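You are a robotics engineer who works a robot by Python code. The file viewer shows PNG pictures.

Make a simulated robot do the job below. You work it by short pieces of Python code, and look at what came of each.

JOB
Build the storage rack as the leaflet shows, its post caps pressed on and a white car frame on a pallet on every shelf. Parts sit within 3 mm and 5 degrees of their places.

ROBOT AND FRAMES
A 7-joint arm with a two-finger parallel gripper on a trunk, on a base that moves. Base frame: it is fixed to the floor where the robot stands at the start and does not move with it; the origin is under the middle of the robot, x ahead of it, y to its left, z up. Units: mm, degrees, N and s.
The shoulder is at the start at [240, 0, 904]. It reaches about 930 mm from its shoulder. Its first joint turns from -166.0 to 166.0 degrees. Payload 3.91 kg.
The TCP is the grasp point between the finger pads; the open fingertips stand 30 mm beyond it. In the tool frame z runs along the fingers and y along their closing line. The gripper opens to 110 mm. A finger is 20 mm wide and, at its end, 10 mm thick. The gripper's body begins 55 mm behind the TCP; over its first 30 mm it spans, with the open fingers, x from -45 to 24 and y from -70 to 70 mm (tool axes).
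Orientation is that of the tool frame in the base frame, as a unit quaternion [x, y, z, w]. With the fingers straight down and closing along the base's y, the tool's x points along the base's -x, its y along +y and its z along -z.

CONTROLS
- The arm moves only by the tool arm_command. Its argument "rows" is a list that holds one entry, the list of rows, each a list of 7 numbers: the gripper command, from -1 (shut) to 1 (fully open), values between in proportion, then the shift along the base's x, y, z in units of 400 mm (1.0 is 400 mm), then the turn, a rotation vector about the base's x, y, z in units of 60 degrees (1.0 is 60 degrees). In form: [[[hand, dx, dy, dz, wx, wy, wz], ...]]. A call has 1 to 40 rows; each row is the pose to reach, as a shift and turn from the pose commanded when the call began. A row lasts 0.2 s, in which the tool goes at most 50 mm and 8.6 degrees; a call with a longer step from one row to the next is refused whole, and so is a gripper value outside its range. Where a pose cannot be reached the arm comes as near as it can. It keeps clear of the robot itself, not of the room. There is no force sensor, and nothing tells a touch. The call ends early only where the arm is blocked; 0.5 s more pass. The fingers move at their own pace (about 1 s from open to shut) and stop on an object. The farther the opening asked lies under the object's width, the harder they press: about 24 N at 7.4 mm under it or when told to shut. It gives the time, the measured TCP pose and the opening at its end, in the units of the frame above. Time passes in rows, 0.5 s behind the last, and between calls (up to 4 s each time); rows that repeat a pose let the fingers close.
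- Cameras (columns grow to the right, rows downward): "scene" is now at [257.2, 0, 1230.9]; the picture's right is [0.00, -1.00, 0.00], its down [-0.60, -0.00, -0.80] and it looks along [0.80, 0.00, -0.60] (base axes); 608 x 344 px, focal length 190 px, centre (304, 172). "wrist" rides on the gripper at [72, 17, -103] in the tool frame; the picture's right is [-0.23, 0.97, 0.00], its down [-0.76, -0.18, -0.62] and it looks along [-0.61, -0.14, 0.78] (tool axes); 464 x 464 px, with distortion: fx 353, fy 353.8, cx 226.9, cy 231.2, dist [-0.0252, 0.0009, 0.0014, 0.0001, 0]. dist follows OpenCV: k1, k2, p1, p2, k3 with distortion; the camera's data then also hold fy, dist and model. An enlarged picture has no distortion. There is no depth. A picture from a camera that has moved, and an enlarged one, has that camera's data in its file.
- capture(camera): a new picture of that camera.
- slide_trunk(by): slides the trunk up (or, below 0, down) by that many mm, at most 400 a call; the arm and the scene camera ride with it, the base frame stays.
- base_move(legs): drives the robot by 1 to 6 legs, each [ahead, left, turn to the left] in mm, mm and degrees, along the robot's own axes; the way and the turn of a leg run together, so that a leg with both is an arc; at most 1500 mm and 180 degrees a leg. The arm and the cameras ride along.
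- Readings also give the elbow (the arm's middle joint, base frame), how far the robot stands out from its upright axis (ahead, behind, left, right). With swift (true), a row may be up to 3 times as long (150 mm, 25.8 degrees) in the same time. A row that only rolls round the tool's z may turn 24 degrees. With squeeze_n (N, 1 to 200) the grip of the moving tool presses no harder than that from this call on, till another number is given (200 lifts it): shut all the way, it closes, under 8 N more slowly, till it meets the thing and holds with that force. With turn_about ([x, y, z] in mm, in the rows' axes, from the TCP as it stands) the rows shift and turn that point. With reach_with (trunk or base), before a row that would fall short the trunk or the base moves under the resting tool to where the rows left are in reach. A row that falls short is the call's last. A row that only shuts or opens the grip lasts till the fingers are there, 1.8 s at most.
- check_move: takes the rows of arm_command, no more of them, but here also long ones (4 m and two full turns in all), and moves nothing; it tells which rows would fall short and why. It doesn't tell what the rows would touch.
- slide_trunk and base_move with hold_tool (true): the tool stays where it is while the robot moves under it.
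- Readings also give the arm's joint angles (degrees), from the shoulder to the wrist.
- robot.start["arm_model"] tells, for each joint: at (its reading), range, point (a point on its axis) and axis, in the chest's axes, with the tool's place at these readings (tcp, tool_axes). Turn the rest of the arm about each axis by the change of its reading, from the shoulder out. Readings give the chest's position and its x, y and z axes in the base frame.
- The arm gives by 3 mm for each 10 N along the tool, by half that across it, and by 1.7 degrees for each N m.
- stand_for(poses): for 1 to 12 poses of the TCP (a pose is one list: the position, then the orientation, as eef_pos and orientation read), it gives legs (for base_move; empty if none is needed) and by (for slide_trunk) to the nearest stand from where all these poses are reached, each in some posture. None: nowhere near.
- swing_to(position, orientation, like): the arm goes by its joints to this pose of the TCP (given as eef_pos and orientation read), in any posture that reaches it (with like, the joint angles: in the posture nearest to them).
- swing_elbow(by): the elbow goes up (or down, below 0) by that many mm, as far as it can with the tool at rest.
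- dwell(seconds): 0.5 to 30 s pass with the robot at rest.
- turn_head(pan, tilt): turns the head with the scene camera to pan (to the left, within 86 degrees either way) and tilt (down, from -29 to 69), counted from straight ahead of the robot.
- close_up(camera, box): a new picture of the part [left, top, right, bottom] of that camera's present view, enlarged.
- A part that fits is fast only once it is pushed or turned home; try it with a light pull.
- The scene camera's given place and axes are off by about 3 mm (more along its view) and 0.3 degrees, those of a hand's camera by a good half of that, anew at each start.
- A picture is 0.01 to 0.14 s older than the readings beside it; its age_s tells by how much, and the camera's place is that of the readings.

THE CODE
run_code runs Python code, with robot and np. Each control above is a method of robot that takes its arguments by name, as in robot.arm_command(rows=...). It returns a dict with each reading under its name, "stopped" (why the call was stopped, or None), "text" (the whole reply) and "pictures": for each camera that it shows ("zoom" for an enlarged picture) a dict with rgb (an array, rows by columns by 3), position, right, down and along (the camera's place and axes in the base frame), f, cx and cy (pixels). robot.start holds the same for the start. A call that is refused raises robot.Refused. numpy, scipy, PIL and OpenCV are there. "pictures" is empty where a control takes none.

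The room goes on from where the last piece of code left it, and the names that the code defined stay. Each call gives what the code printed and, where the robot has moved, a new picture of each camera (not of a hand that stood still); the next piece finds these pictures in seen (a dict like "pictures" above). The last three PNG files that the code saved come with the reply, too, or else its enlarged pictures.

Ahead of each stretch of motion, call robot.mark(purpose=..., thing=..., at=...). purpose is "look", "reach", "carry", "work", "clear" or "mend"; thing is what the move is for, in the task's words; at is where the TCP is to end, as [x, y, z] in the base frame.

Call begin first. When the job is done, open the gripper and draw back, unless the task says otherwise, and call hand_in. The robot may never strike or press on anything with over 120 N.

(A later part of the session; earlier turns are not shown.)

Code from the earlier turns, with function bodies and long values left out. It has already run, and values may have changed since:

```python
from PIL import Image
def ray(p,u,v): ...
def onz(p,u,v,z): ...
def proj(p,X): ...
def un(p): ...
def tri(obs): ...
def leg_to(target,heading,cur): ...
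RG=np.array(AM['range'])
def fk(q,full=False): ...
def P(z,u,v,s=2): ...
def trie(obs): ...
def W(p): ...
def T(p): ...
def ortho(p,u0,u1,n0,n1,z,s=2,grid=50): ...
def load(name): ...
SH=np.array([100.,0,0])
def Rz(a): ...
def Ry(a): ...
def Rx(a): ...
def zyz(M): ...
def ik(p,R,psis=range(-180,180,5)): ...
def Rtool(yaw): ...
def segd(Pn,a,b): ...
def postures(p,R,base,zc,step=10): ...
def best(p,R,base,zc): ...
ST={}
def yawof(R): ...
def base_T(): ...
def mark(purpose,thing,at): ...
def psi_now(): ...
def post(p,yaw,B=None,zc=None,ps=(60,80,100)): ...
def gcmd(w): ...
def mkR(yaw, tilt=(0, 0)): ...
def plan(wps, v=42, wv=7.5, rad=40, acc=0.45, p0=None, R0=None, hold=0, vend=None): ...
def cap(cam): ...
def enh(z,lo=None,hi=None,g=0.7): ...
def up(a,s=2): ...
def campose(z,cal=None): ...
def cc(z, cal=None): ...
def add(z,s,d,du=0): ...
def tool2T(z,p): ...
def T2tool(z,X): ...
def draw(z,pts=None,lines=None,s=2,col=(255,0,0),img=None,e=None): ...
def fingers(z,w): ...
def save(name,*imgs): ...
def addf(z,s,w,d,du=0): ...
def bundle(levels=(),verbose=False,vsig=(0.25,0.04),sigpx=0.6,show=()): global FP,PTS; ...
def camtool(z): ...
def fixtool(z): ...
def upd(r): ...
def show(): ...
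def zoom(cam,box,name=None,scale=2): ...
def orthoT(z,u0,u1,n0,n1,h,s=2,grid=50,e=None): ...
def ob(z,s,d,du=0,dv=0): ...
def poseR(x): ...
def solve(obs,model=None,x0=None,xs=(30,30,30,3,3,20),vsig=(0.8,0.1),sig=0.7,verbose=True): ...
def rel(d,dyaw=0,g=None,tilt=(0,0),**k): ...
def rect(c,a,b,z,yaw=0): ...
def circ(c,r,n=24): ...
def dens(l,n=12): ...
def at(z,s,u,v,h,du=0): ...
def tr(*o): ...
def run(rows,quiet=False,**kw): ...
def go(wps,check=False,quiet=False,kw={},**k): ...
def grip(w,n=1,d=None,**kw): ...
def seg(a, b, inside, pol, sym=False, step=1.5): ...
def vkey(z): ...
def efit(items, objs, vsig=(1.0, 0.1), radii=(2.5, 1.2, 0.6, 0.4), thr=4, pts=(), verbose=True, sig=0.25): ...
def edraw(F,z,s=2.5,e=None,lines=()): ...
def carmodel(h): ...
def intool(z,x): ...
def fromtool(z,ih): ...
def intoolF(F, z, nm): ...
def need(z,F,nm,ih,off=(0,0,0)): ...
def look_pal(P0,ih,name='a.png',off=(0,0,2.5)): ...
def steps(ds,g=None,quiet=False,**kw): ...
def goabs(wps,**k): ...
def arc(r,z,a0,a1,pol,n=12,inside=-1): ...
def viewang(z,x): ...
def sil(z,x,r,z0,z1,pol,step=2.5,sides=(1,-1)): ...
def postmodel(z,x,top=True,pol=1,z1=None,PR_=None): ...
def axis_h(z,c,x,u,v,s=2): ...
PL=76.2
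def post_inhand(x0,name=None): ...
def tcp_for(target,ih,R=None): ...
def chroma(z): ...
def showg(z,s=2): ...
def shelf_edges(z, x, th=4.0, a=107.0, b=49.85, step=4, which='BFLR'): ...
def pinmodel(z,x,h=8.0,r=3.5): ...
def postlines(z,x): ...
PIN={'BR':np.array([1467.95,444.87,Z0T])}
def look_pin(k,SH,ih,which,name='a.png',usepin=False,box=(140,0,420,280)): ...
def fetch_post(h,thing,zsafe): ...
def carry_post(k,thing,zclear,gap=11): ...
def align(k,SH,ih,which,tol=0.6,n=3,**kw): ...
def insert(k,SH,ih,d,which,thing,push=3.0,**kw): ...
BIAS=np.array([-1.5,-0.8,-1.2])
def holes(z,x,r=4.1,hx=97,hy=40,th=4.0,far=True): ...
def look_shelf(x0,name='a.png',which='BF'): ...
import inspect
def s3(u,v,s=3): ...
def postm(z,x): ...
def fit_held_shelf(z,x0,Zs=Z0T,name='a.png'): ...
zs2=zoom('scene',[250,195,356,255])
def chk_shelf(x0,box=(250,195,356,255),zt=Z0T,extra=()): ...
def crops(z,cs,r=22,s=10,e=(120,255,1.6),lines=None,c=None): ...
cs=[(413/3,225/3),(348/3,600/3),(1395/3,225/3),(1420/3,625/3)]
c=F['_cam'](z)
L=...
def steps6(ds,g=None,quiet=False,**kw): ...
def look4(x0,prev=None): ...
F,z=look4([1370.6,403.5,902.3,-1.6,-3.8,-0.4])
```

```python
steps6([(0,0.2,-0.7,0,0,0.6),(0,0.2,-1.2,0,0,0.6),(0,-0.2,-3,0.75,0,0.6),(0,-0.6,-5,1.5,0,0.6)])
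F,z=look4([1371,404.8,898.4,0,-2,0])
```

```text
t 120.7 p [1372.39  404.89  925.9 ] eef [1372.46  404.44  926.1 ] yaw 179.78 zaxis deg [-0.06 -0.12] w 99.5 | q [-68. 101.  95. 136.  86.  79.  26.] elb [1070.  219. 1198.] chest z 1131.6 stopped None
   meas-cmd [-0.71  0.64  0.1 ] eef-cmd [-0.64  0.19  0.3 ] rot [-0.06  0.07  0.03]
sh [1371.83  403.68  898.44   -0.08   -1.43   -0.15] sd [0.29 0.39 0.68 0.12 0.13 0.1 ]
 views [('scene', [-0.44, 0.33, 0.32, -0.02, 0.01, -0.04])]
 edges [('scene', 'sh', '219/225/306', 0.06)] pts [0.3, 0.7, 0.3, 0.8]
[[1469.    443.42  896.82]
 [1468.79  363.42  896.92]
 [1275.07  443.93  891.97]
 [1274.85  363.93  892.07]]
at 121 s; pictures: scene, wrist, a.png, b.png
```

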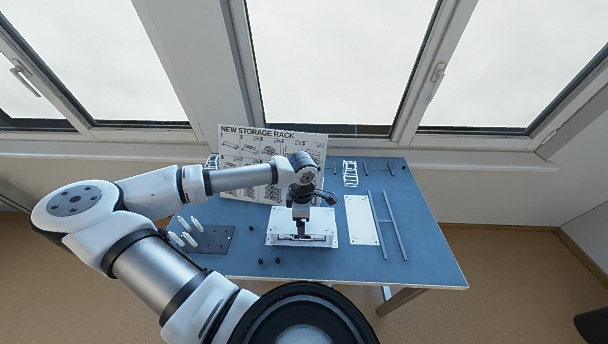

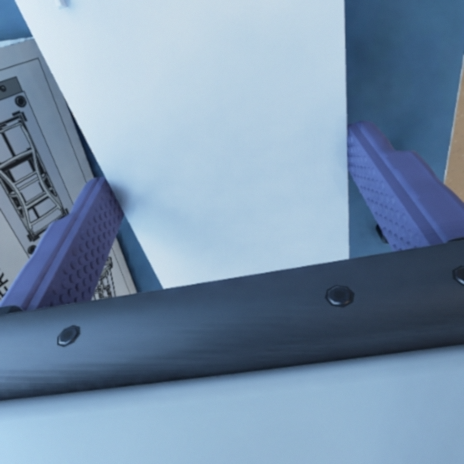

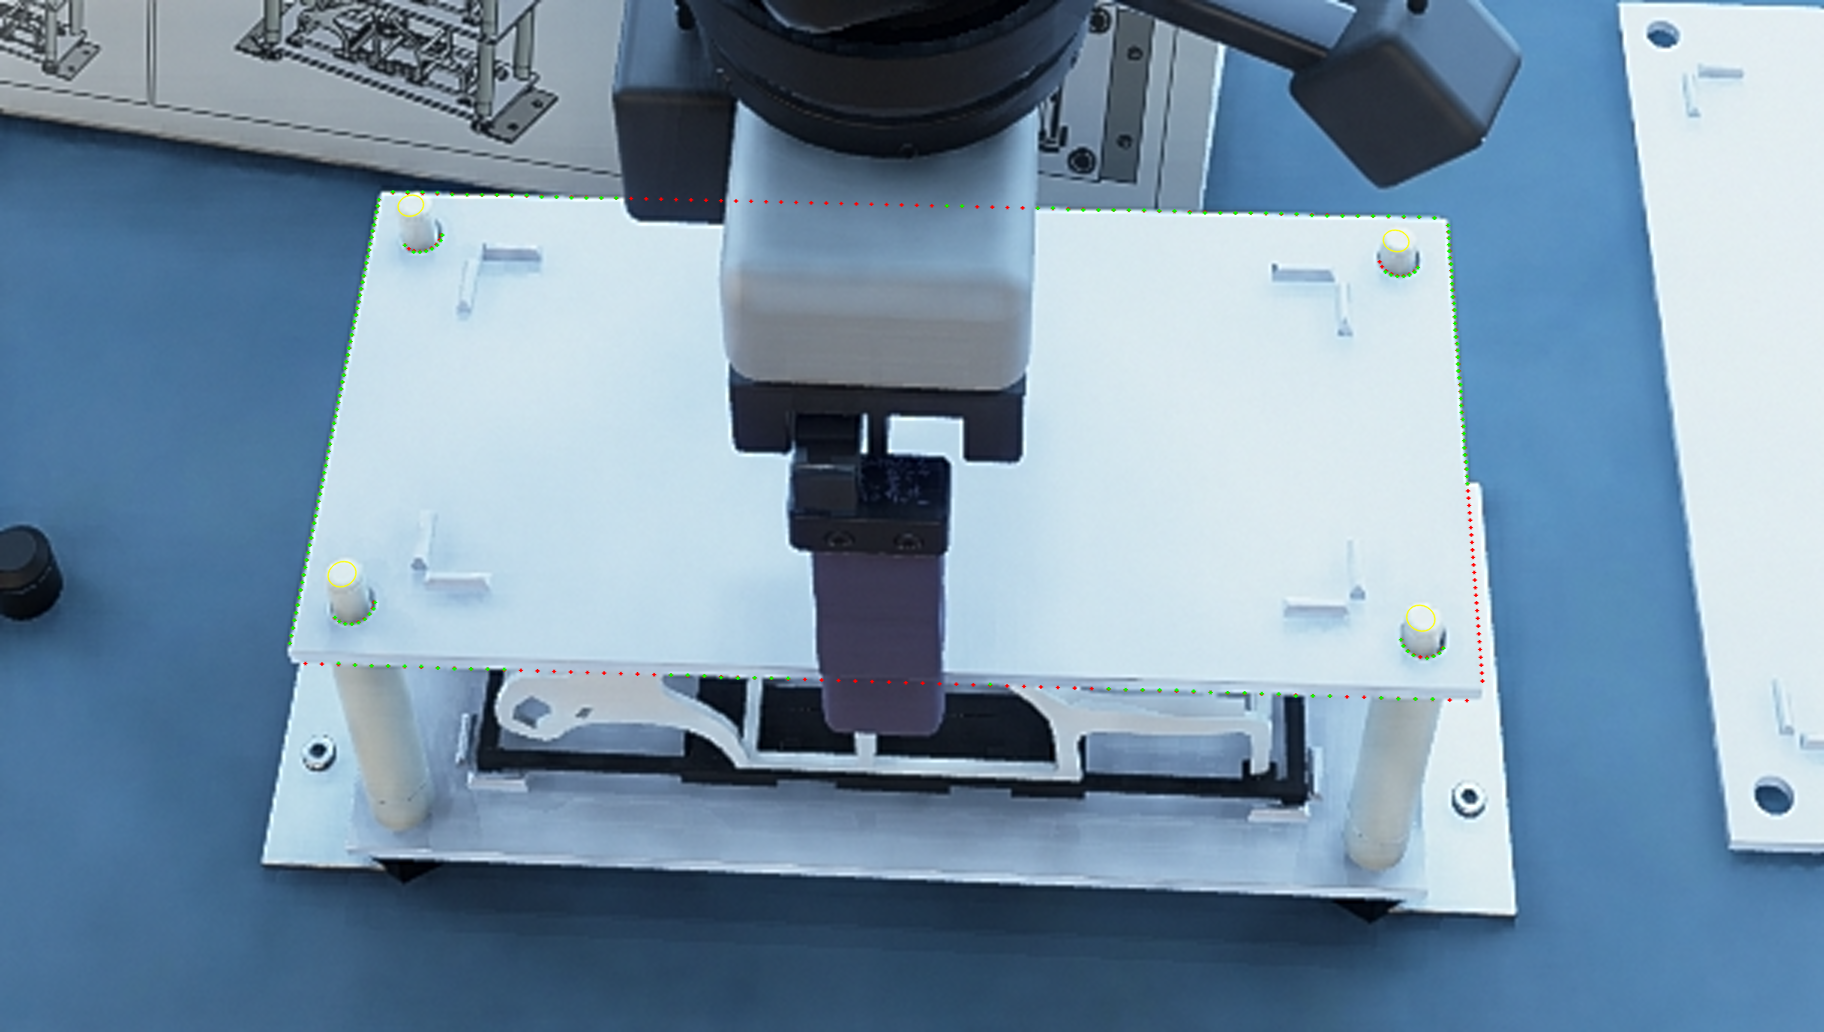

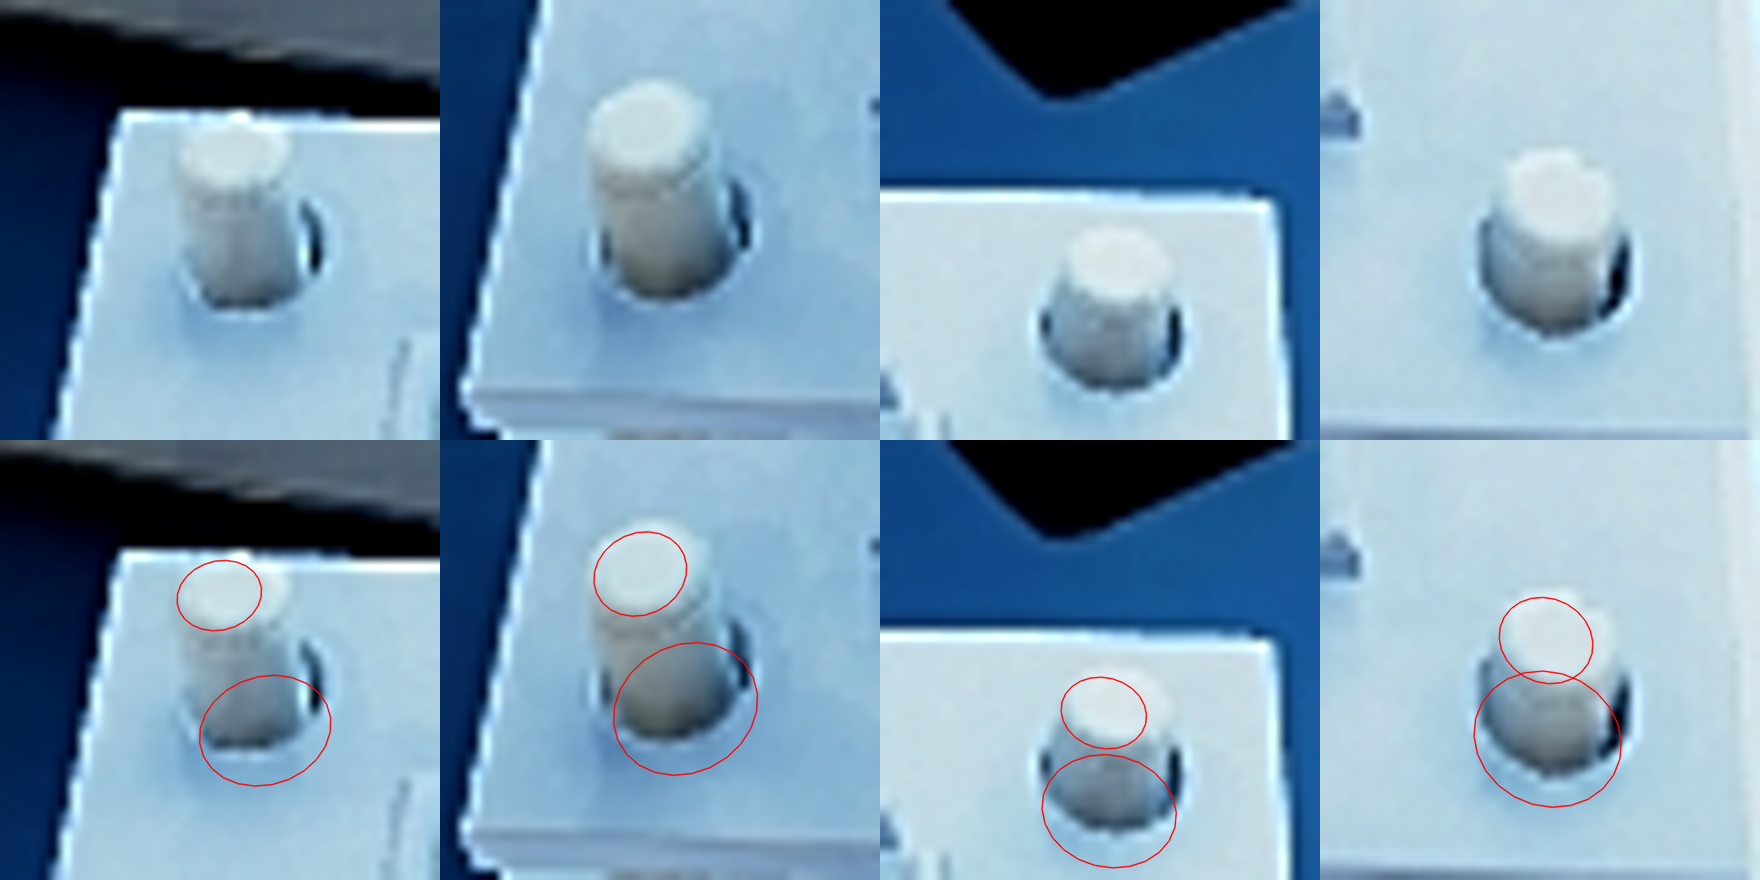

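```python
mark('work','first shelf',[1371.2,405,921.5])
steps6([(-0.5,0.3,-2.5,0,0,0.1),(-0.6,0.3,-5,0,0,0.1)])
F,z=look4([1371.2,404.8,894.8,0,0,0])
```

```text
t 121.4 p [1372.81  404.16  921.9 ] eef [1372.77  404.88  923.5 ] yaw 179.74 zaxis deg [-0.06 -0.09] w 99.5 | q [-68. 101.  95. 135.  86.  79.  26.] elb [1070.  217. 1195.] chest z 1131.8 stopped None
   meas-cmd [ 0.31 -0.39  1.1 ] eef-cmd [0.27 0.33 2.7 ] rot [-0.03  0.06 -0.11]
sh [1371.41  404.54  895.32    0.13   -0.04   -0.14] sd [0.28 0.39 0.68 0.12 0.13 0.1 ]
 views [('scene', [-0.04, 0.45, 0.95, -0.03, -0.02, -0.02])]
 edges [('scene', 'sh', '222/235/306', 0.06)] pts [0.3, 0.8, 0.4, 0.7]
[[1468.51  444.31  891.48]
 [1468.31  364.31  891.3 ]
 [1274.51  444.78  891.34]
 [1274.31  364.78  891.16]]
at 121 s; pictures: scene, wrist, a.png, b.png
```

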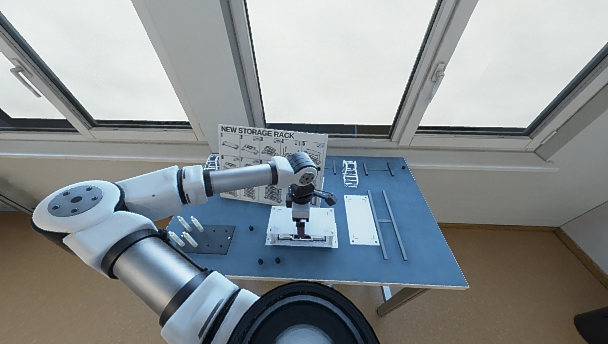

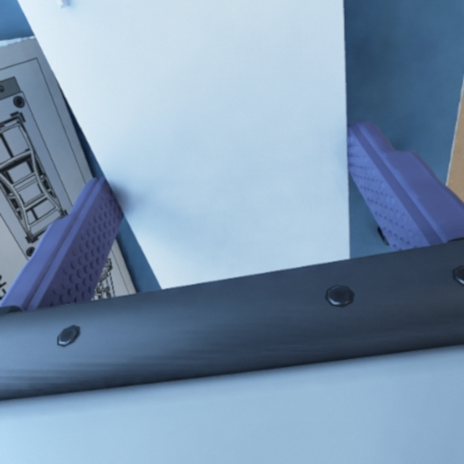

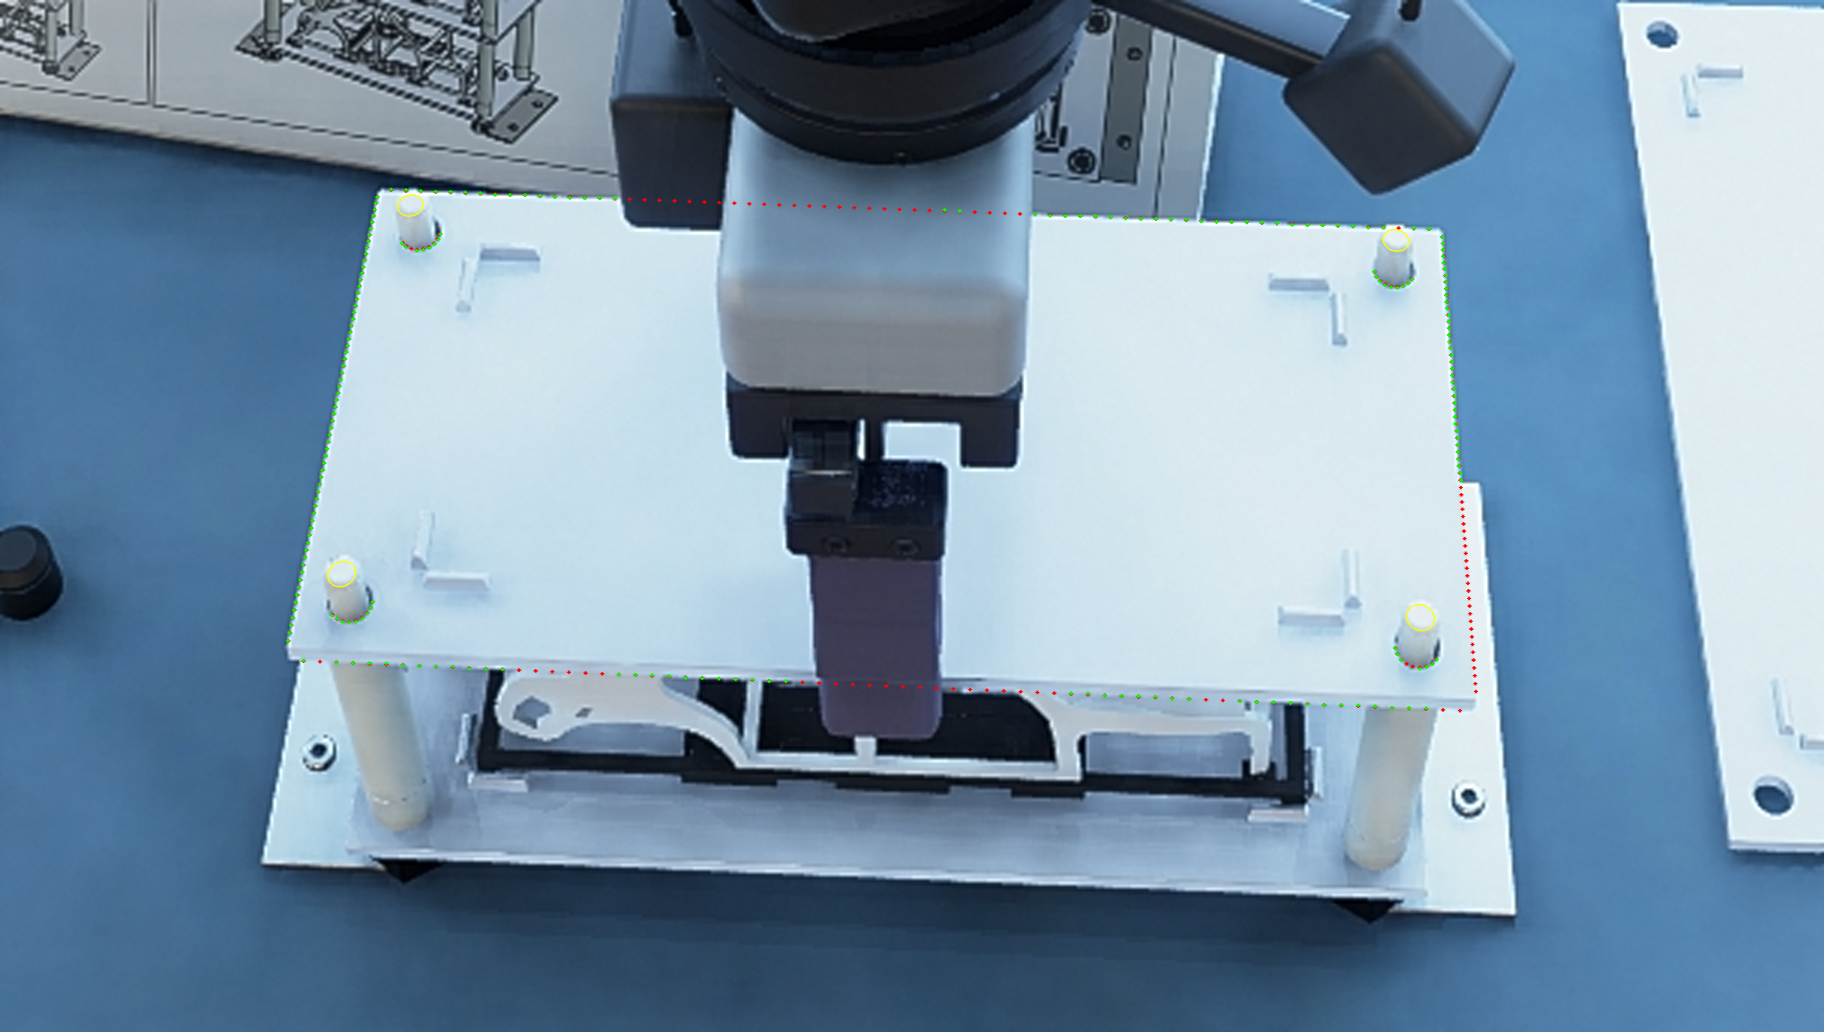

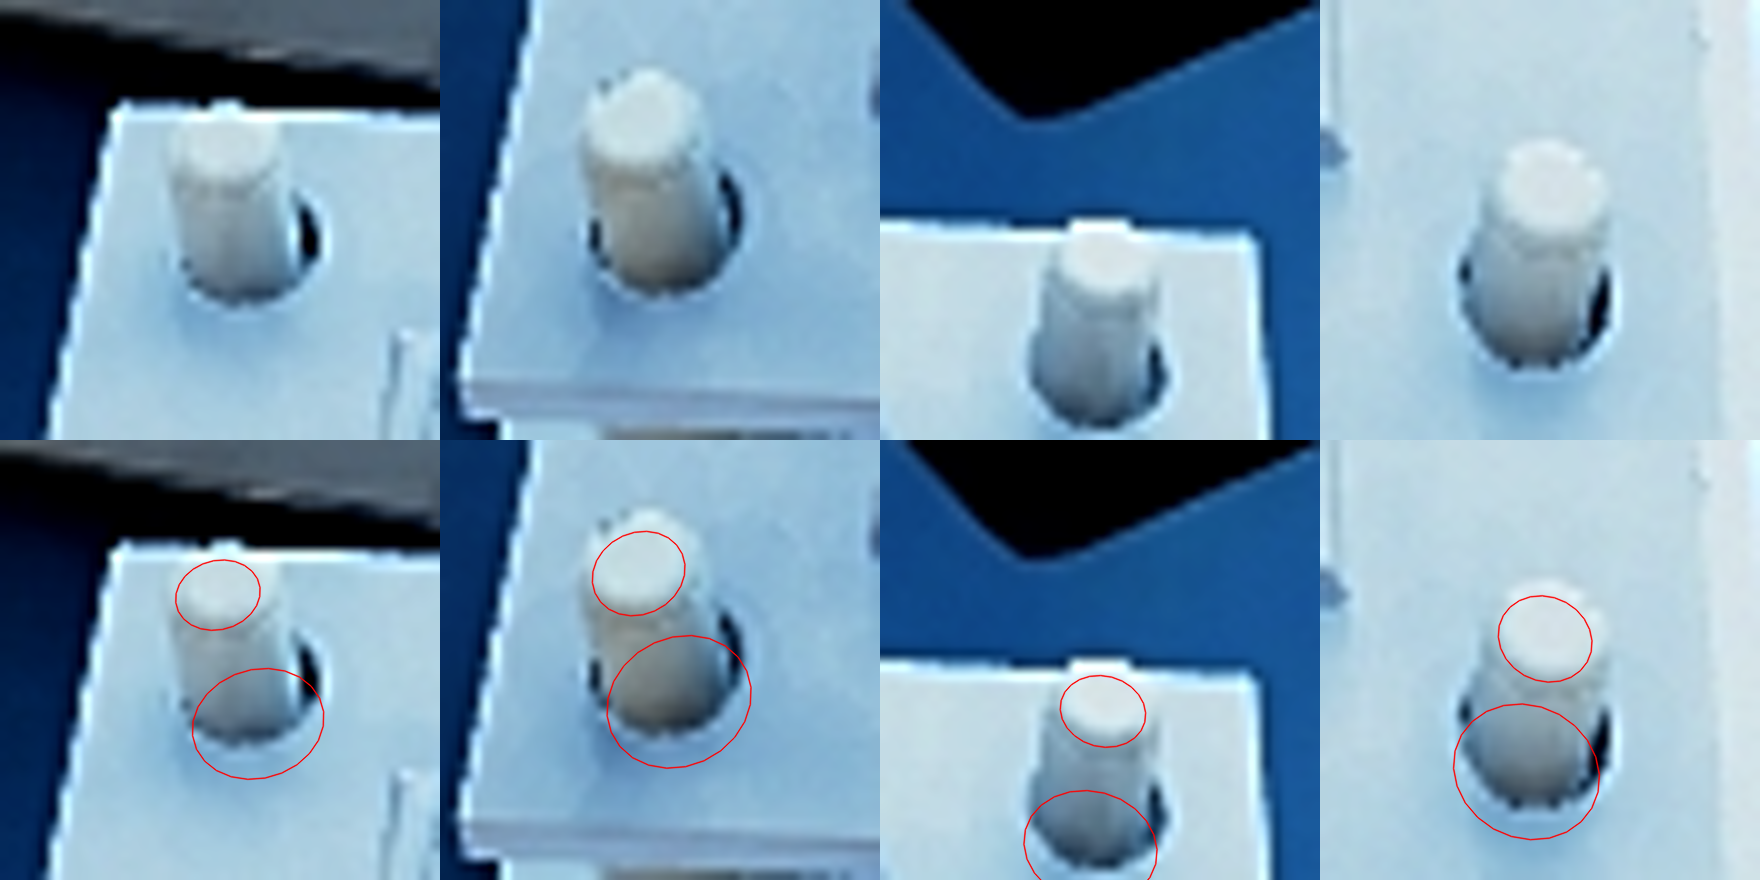

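```python
print(robot.start['arm_model'] if False else [ (j['range']) for j in robot.start['arm_model']['joints']] if 'joints' in robot.start['arm_model'] else robot.start['arm_model'])
print(ST['r']['text'])
for B in [(495,400,22),(495,450,20),(495,480,15)]:
    print('=====',B)
    for p in [(1275,805,831),(1315,805,970),(1275,805,1130),(1090,805,831),(1371,405,1130),(1371,405,912),(1371,405,992)]:
        post(p,180,B,1160,ps=(60,90,120))
    post((920,740,831),90,B,1160,ps=(60,90,120))
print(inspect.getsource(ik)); print(SH)
```

```text
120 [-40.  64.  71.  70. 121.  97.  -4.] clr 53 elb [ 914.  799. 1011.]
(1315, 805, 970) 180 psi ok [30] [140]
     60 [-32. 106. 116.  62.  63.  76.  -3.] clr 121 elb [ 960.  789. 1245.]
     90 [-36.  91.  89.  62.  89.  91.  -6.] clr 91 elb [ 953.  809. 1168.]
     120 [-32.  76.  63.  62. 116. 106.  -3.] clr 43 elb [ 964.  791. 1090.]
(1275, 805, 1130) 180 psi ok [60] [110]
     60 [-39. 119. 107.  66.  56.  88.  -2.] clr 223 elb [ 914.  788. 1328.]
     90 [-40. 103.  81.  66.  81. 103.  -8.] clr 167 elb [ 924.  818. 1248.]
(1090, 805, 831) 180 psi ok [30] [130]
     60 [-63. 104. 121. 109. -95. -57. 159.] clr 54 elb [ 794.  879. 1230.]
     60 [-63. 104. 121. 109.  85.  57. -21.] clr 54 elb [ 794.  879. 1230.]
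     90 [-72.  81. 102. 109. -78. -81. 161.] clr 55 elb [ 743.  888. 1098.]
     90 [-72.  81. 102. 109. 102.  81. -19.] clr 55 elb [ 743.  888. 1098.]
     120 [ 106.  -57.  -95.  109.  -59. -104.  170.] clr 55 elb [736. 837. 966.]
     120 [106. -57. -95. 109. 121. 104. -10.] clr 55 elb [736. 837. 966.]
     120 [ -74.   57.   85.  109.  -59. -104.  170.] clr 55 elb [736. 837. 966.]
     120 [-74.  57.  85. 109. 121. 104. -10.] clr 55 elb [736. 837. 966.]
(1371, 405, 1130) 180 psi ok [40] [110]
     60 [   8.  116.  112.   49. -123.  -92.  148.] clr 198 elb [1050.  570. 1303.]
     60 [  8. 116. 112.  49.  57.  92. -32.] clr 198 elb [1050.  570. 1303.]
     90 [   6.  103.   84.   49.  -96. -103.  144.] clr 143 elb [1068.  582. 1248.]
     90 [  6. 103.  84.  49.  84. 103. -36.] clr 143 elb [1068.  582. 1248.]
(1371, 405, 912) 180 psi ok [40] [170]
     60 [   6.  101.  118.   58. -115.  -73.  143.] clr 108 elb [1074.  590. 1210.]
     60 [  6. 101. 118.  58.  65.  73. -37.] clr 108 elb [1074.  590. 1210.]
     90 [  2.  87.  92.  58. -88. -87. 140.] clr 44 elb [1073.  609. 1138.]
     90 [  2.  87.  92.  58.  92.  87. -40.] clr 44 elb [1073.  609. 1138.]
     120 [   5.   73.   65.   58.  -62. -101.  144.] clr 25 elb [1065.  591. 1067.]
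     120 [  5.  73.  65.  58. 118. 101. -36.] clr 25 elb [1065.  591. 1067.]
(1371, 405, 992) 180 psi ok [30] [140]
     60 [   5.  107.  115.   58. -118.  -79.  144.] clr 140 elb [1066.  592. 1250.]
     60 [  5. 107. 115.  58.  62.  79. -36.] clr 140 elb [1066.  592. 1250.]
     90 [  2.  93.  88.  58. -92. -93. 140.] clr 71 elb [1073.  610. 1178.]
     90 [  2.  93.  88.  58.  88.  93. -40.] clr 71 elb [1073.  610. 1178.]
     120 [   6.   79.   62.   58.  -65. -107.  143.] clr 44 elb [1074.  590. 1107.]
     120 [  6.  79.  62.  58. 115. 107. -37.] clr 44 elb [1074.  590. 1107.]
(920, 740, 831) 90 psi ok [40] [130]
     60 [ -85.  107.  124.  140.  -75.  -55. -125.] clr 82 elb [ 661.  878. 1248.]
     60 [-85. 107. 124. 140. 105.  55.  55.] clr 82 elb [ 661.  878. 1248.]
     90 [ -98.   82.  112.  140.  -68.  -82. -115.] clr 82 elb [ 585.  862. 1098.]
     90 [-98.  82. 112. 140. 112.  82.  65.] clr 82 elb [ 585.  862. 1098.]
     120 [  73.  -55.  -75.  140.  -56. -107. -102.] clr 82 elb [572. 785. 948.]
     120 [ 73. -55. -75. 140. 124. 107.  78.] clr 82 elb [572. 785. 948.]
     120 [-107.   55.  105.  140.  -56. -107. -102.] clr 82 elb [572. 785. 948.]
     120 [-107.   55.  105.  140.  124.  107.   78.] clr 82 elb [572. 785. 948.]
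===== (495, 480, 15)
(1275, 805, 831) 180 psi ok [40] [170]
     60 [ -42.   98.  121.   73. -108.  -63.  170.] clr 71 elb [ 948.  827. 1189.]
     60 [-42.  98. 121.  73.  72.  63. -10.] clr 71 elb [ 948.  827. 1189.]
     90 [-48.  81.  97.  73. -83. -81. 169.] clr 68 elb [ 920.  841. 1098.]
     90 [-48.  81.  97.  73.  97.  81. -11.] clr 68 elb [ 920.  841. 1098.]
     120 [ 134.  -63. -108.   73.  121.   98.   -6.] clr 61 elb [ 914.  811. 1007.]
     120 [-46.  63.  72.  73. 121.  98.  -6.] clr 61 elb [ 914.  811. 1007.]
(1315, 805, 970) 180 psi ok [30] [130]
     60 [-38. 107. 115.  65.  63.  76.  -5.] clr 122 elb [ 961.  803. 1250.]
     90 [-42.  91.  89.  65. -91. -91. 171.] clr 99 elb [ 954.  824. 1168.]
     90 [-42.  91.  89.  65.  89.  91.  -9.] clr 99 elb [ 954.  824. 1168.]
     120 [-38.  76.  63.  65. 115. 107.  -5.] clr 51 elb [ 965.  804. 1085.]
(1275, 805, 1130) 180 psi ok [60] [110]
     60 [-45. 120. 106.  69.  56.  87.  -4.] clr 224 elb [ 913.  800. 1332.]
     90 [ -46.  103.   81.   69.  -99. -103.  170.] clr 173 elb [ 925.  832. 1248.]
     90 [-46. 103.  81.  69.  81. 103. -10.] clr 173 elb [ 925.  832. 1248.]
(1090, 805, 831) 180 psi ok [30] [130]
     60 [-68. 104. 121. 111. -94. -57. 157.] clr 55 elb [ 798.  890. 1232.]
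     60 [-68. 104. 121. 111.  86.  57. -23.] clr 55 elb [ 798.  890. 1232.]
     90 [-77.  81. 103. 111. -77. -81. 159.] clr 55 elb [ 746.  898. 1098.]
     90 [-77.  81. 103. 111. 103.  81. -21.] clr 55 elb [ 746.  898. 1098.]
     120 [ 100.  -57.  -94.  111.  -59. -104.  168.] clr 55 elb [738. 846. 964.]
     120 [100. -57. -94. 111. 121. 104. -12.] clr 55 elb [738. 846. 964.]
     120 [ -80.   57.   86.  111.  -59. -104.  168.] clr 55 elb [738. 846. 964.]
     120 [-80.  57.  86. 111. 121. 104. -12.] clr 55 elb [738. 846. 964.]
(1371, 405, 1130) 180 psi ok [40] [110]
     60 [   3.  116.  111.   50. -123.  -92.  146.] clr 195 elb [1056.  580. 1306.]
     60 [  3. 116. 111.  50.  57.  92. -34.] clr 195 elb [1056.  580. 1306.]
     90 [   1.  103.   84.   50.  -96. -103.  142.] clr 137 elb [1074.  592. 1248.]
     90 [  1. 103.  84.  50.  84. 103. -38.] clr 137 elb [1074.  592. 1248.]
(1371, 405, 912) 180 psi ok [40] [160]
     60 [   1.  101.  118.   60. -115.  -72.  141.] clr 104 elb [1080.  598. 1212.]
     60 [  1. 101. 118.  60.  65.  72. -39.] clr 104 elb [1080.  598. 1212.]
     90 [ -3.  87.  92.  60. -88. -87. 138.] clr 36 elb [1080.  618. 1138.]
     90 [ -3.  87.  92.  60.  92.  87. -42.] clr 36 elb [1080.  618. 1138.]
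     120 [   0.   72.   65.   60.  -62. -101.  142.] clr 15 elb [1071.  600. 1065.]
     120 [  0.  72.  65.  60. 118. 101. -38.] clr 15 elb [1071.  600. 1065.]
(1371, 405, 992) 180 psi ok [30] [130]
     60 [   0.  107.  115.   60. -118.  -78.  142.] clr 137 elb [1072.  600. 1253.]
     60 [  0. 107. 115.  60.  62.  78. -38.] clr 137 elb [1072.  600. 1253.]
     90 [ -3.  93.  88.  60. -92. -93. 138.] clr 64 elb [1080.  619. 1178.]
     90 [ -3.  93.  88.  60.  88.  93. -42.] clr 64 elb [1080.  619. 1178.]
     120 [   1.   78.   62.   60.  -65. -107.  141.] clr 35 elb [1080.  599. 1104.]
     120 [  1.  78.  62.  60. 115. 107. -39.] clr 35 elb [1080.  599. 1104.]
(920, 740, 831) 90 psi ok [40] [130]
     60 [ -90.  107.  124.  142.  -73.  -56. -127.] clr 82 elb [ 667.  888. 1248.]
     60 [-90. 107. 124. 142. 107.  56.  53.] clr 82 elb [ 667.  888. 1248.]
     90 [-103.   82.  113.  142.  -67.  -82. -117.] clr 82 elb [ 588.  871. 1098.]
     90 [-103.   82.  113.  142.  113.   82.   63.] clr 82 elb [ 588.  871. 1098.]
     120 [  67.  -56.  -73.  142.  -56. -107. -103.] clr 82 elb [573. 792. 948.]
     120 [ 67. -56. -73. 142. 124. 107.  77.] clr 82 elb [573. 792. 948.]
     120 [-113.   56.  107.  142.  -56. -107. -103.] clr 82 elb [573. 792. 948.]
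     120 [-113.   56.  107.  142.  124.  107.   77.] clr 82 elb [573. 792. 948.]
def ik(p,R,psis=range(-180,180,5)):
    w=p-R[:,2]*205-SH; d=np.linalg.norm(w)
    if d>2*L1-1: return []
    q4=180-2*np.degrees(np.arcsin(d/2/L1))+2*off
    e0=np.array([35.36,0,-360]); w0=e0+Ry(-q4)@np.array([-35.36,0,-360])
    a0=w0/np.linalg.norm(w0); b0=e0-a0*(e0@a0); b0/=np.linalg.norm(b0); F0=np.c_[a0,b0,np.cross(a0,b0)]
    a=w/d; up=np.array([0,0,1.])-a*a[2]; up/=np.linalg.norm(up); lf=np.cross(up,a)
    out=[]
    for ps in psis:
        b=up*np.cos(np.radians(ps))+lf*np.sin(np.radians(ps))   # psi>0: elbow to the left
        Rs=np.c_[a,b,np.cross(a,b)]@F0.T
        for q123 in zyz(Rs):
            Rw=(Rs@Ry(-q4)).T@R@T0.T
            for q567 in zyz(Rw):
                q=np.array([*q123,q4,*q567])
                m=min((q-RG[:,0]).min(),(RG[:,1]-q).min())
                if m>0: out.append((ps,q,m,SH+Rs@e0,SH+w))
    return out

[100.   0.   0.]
at 121 s; pictures: none, as the robot has not moved
```

```python
print(RG.tolist()); print(ST['r']['text']); print('psi',psi_now())
def tab(B,zc,Ps,ps=(60,80)):
    print('=====',B,zc)
    for p,yaw in Ps:
        o=[x for x in postures(p,Rtool(yaw),B,zc) if x[1][4]>0 and x[1][5]>0 and x[1][1]>0]
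        pp=[x[0] for x in o if x[0]>0]
        print(p,yaw,(min(pp),max(pp)) if pp else None,' | '.join(f"{x[0]}: q{x[1].round().astype(int).tolist()} clr {x[3]:.0f} e{x[4].round().astype(int).tolist()}" for x in o if x[0] in ps))
Ps=[((1275,805,831),180),((1315,805,970),180),((1275,790,1125),180),((1090,805,831),180),((1371,405,1125),180),((1371,405,912),180),((920,740,831),90)]
for B in [(490,330,25),(490,380,22)]:
    for zc in (1132,1160): tab(B,zc,Ps)
```

```text
[[-164.0, 164.0], [-66.0, 124.0], [-147.0, 147.0], [2.0, 147.0], [-164.0, 164.0], [-115.0, 115.0], [-172.0, 172.0]]
time_s: 121.4
eef_pos: [1377.3, -389.2, 923.5]
orientation: [0.96, -0.279, 0.0, 0.001]
gripper_width: 99.5
joint angles: [-68.0, 100.7, 95.3, 135.4, 86.1, 78.8, 26.4]
elbow: [1020.9, -386.8, 1195.1]
joints allow a turn about the tool's z of: [140.0, -200.0]
trunk travel left (down, up): [-649.0, 34.0]
robot x, y, heading: [1097.6, -894.0, 60.8]
stands out: [643.0, 340.0, 385.0, 340.0]
chest position: [1166.2, -772.9, 1131.8]
chest axes: [[0.4904, 0.8715, 0.0005], [-0.8715, 0.4904, 0.0], [-0.0002, -0.0005, 1.0]]
head pan, tilt: [-0.1, 44.9]
psi 78.11168952946136
===== (490, 330, 25) 1132
(1275, 805, 831) 180 (40, 160) 60: q[-29, 94, 121, 48, 65, 71, 11] clr -2 e[943, 706, 1141] | 80: q[-32, 87, 102, 48, 84, 79, 9] clr -14 e[931, 714, 1104]
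(1315, 805, 970) 180 (40, 160) 60: q[-19, 101, 118, 29, 60, 86, 19] clr 62 e[984, 659, 1182] | 80: q[-21, 96, 99, 29, 79, 91, 17] clr 48 e[981, 666, 1163]
(1275, 790, 1125) 180 (30, 110) 60: q[-27, 116, 113, 41, 57, 96, 15] clr 162 e[938, 671, 1275] | 80: q[-28, 109, 94, 41, 75, 102, 12] clr 134 e[939, 685, 1246]
(1090, 805, 831) 180 (30, 130) 60: q[-60, 104, 119, 94, 76, 61, -2] clr 42 e[769, 781, 1202] | 80: q[-65, 90, 104, 94, 91, 76, -4] clr 45 e[740, 792, 1125]
(1371, 405, 1125) 180 (40, 110) 60: q[6, 117, 112, 45, 56, 95, -22] clr 218 e[1028, 509, 1281] | 80: q[4, 109, 93, 45, 74, 102, -25] clr 186 e[1038, 521, 1248]
(1371, 405, 912) 180 (30, 150) 60: q[2, 103, 117, 58, 64, 75, -28] clr 135 e[1046, 542, 1196] | 80: q[-1, 94, 99, 58, 82, 84, -31] clr 95 e[1045, 559, 1149]
(920, 740, 831) 90 (40, 120) 60: q[-85, 109, 118, 127, 90, 57, 78] clr 82 e[617, 767, 1232] | 80: q[-92, 92, 107, 127, 99, 75, 80] clr 82 e[573, 767, 1135]
===== (490, 330, 25) 1160
(1275, 805, 831) 180 (40, 160) 60: q[-28, 92, 122, 46, 66, 69, 12] clr 2 e[948, 701, 1151] | 80: q[-31, 84, 103, 46, 85, 77, 10] clr -13 e[936, 709, 1116]
(1315, 805, 970) 180 (40, 160) 60: q[-20, 99, 119, 30, 61, 84, 18] clr 72 e[983, 662, 1198] | 80: q[-22, 94, 99, 30, 80, 89, 17] clr 59 e[980, 669, 1178]
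(1275, 790, 1125) 180 (30, 120) 60: q[-29, 114, 113, 45, 57, 92, 13] clr 181 e[932, 681, 1296] | 80: q[-30, 107, 94, 45, 75, 99, 10] clr 151 e[932, 696, 1263]
(1090, 805, 831) 180 (30, 140) 60: q[-59, 101, 121, 93, 78, 59, -2] clr 42 e[775, 783, 1213] | 80: q[-65, 88, 106, 93, 93, 74, -3] clr 45 e[743, 791, 1138]
(1371, 405, 1125) 180 (40, 110) 60: q[4, 115, 112, 49, 57, 92, -23] clr 227 e[1029, 519, 1301] | 80: q[2, 107, 93, 49, 75, 99, -26] clr 189 e[1039, 532, 1264]
(1371, 405, 912) 180 (40, 160) 60: q[2, 101, 118, 57, 65, 73, -28] clr 144 e[1049, 541, 1209] | 80: q[-1, 92, 101, 57, 83, 82, -31] clr 103 e[1046, 558, 1163]
(920, 740, 831) 90 (40, 130) 60: q[-84, 106, 121, 125, 94, 56, 77] clr 82 e[625, 774, 1242] | 80: q[-91, 90, 111, 125, 102, 73, 79] clr 82 e[577, 769, 1148]
===== (490, 380, 22) 1132
(1275, 805, 831) 180 (40, 160) 60: q[-34, 97, 120, 59, 67, 68, 4] clr 27 e[938, 752, 1156] | 80: q[-38, 88, 103, 59, 85, 78, 1] clr 19 e[923, 763, 1109]
(1315, 805, 970) 180 (40, 160) 60: q[-27, 105, 117, 46, 61, 82, 9] clr 85 e[966, 717, 1207] | 80: q[-30, 97, 98, 46, 79, 89, 7] clr 61 e[961, 729, 1172]
(1275, 790, 1125) 180 (50, 110) 60: q[-33, 118, 110, 53, 56, 93, 7] clr 181 e[923, 717, 1292] | 80: q[-35, 110, 91, 53, 74, 101, 3] clr 146 e[926, 736, 1252]
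(1090, 805, 831) 180 (30, 130) 60: q[-63, 105, 118, 101, 79, 60, -9] clr 47 e[773, 818, 1209] | 80: q[-69, 91, 105, 101, 92, 75, -10] clr 50 e[741, 830, 1127]
(1371, 405, 1125) 180 (40, 110) 60: q[5, 117, 112, 46, 56, 94, -25] clr 204 e[1036, 532, 1283] | 80: q[4, 109, 93, 46, 74, 101, -29] clr 170 e[1047, 544, 1249]
(1371, 405, 912) 180 (30, 150) 60: q[2, 103, 117, 59, 64, 75, -32] clr 118 e[1056, 563, 1198] | 80: q[-1, 94, 99, 59, 82, 84, -35] clr 76 e[1056, 581, 1150]
(920, 740, 831) 90 (50, 120) 60: q[-88, 109, 118, 133, 94, 57, 71] clr 82 e[626, 805, 1236] | 80: q[-95, 93, 108, 133, 101, 75, 73] clr 82 e[579, 806, 1137]
===== (490, 380, 22) 1160
(1275, 805, 831) 180 (40, 160) 60: q[-33, 94, 121, 57, 68, 67, 4] clr 30 e[943, 749, 1167] | 80: q[-37, 85, 104, 57, 86, 76, 2] clr 19 e[927, 759, 1122]
(1315, 805, 970) 180 (40, 160) 60: q[-28, 103, 118, 46, 62, 80, 9] clr 95 e[967, 720, 1222] | 80: q[-30, 95, 99, 46, 80, 87, 6] clr 72 e[961, 731, 1187]
(1275, 790, 1125) 180 (50, 110) 60: q[-35, 117, 110, 56, 57, 90, 6] clr 200 e[920, 725, 1312] | 80: q[-37, 108, 92, 56, 74, 98, 2] clr 163 e[921, 745, 1268]
(1090, 805, 831) 180 (30, 140) 60: q[-62, 102, 121, 99, 81, 58, -9] clr 47 e[779, 820, 1220] | 80: q[-68, 89, 107, 99, 94, 74, -10] clr 50 e[745, 830, 1140]
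(1371, 405, 1125) 180 (40, 110) 60: q[4, 115, 112, 50, 57, 91, -27] clr 214 e[1037, 542, 1303] | 80: q[2, 107, 93, 50, 75, 99, -30] clr 175 e[1048, 555, 1265]
(1371, 405, 912) 180 (40, 160) 60: q[2, 101, 118, 58, 65, 73, -32] clr 128 e[1059, 562, 1211] | 80: q[-1, 92, 101, 58, 83, 82, -35] clr 85 e[1057, 579, 1164]
(920, 740, 831) 90 (40, 130) 60: q[-86, 107, 122, 131, 98, 55, 69] clr 82 e[634, 813, 1245] | 80: q[-94, 90, 112, 131, 105, 73, 73] clr 82 e[583, 808, 1149]
at 121 s; pictures: none, as the robot has not moved
```

```python
tab(base_T(),1132,[((1470,390,1085),180)])
mark('clear','first shelf',[1470,390,1085])
grip(110)
p=ST['cp']+BIAS
goabs([((p[0],p[1],965),180,110),((1470,390,1085),180,85)],rad=25,check=True)
z=zoom('scene',[250,195,356,255]); 
x0=np.array([1371.3,404.7,894.9,0,0,0])
F,z=chk_shelf(x0); SH1=F['sh'].copy()
```

```text
===== (np.float64(1405.2086145196988), np.float64(-171.31990450507342), np.float64(93.01189736768)) 1132
(1470, 390, 1085) 180 (70, 100) 80: q[-54, 109, 70, 130, 63, 92, 13] clr 292 e[1127, 278, 1260]
grip 110 -> 109.7 None [1372.75  403.78  918.33]
t 124.2 p [1470.01  392.23 1086.52] eef [1469.84  391.69 1086.5 ] yaw 179.73 zaxis deg [-0.11  0.38] w 89.0 | q [-55. 110.  71. 130.  62.  91.  14.] elb [1131.  272. 1271.] chest z 1134.1 stopped None
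   meas-cmd [-1.49  1.43  0.32] eef-cmd [-1.66  0.89  0.3 ] rot [ 0.38  0.05 -0.02]
sh [1371.46  404.38  895.12    0.1     0.01   -0.01] sd [0.28 0.39 0.68 0.12 0.13 0.1 ]
 views [('scene', [-0.08, 0.62, 0.86, -0.05, -0.01, -0.02])]
 edges [('scene', 'sh', '246/268/306', 0.08)] pts [0.3, 0.8, 0.4, 0.7]
at 124 s; pictures: scene, wrist, a.png
```

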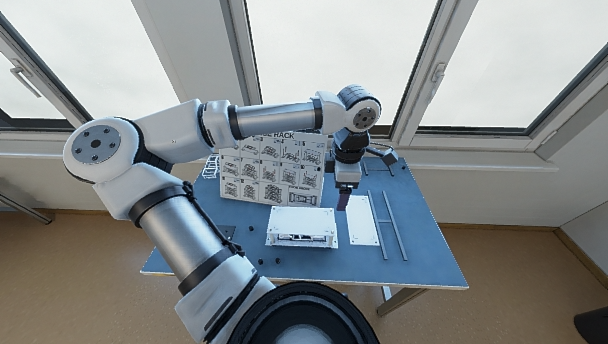

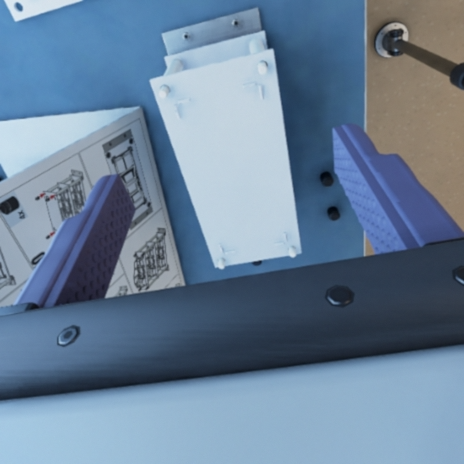

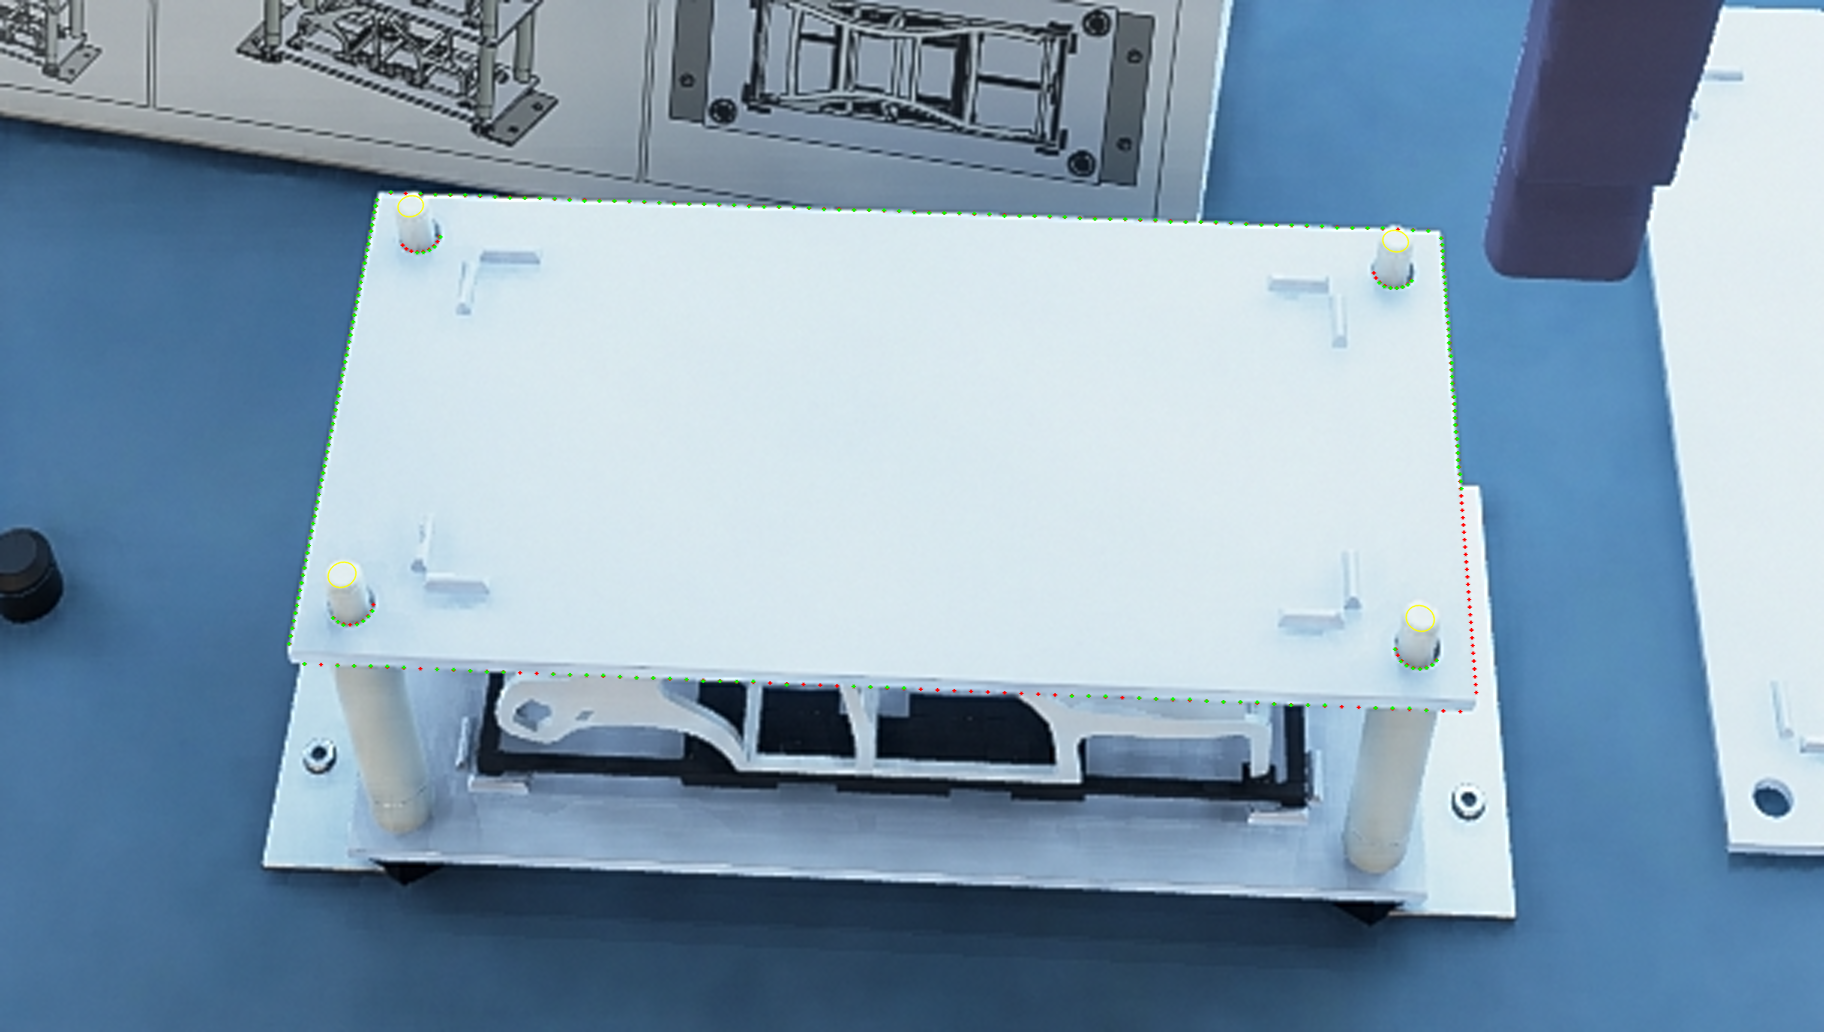

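```python
s=cap('scene'); w=cap('wrist')
print('left leg',at(s,1,48,221,0),at(s,1,0,195,0)); print('wrist foot',at(w,1,392,40,0))
print('skirting',at(s,1,60,214,0),at(s,1,110,214,0))
zl=zoom('scene',[0,120,200,300]); save('a.png',up(enh(zl),2))
zl2=zoom('scene',[0,0,304,172]); save('b.png',up(enh(zl2),2))
```

```text
left leg [-854.35  835.27    0.  ] [-1607.01  1086.81     0.  ]
wrist foot [1228.73  -55.37    0.  ]
skirting [-817.42  906.84    0.  ] [-371.54  925.85    0.  ]
at 124 s; pictures: a.png, b.png
```

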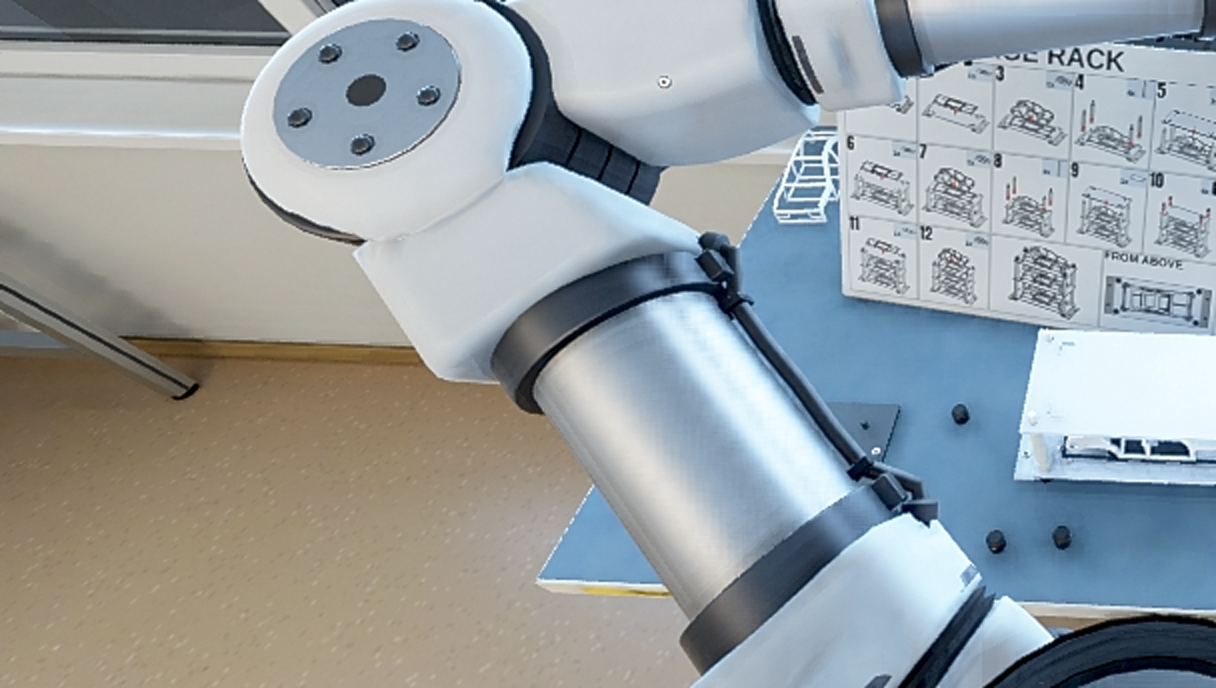

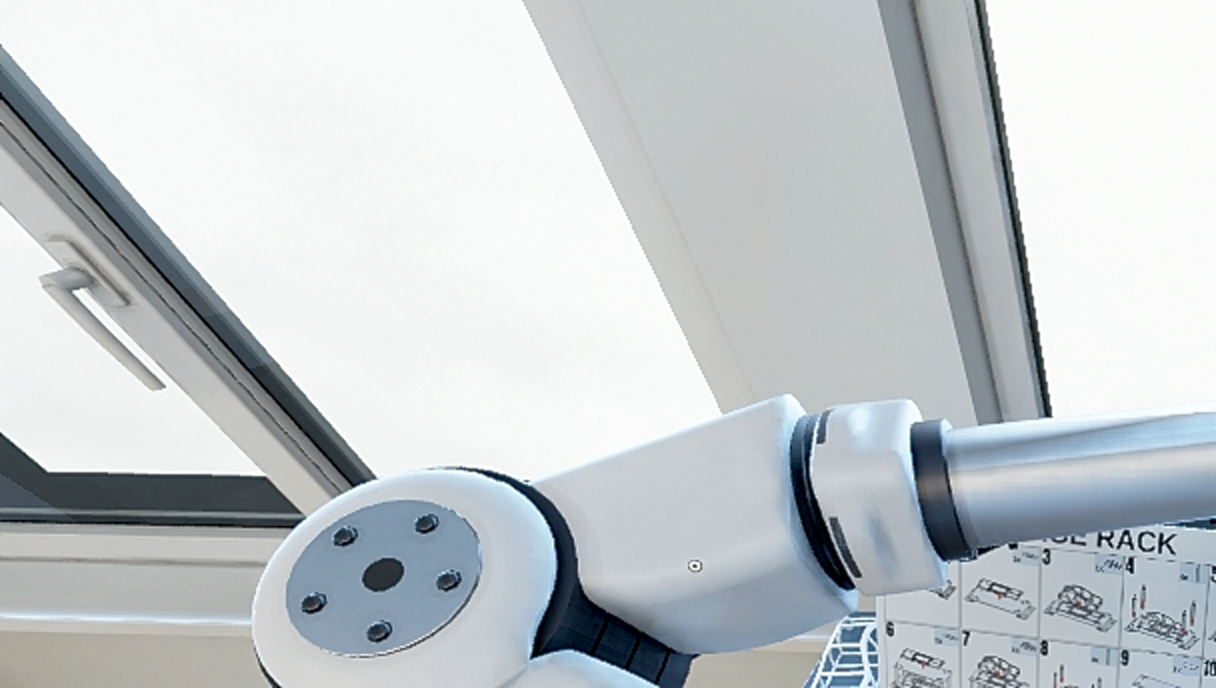

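```python
zf=zoom('wrist',[344,0,464,120]); save('a.png',up(enh(zf),2))
zl3=zoom('scene',[340,250,480,344]); save('b.png',up(enh(zl3),2))
```

```text
at 124 s; pictures: a.png, b.png
```

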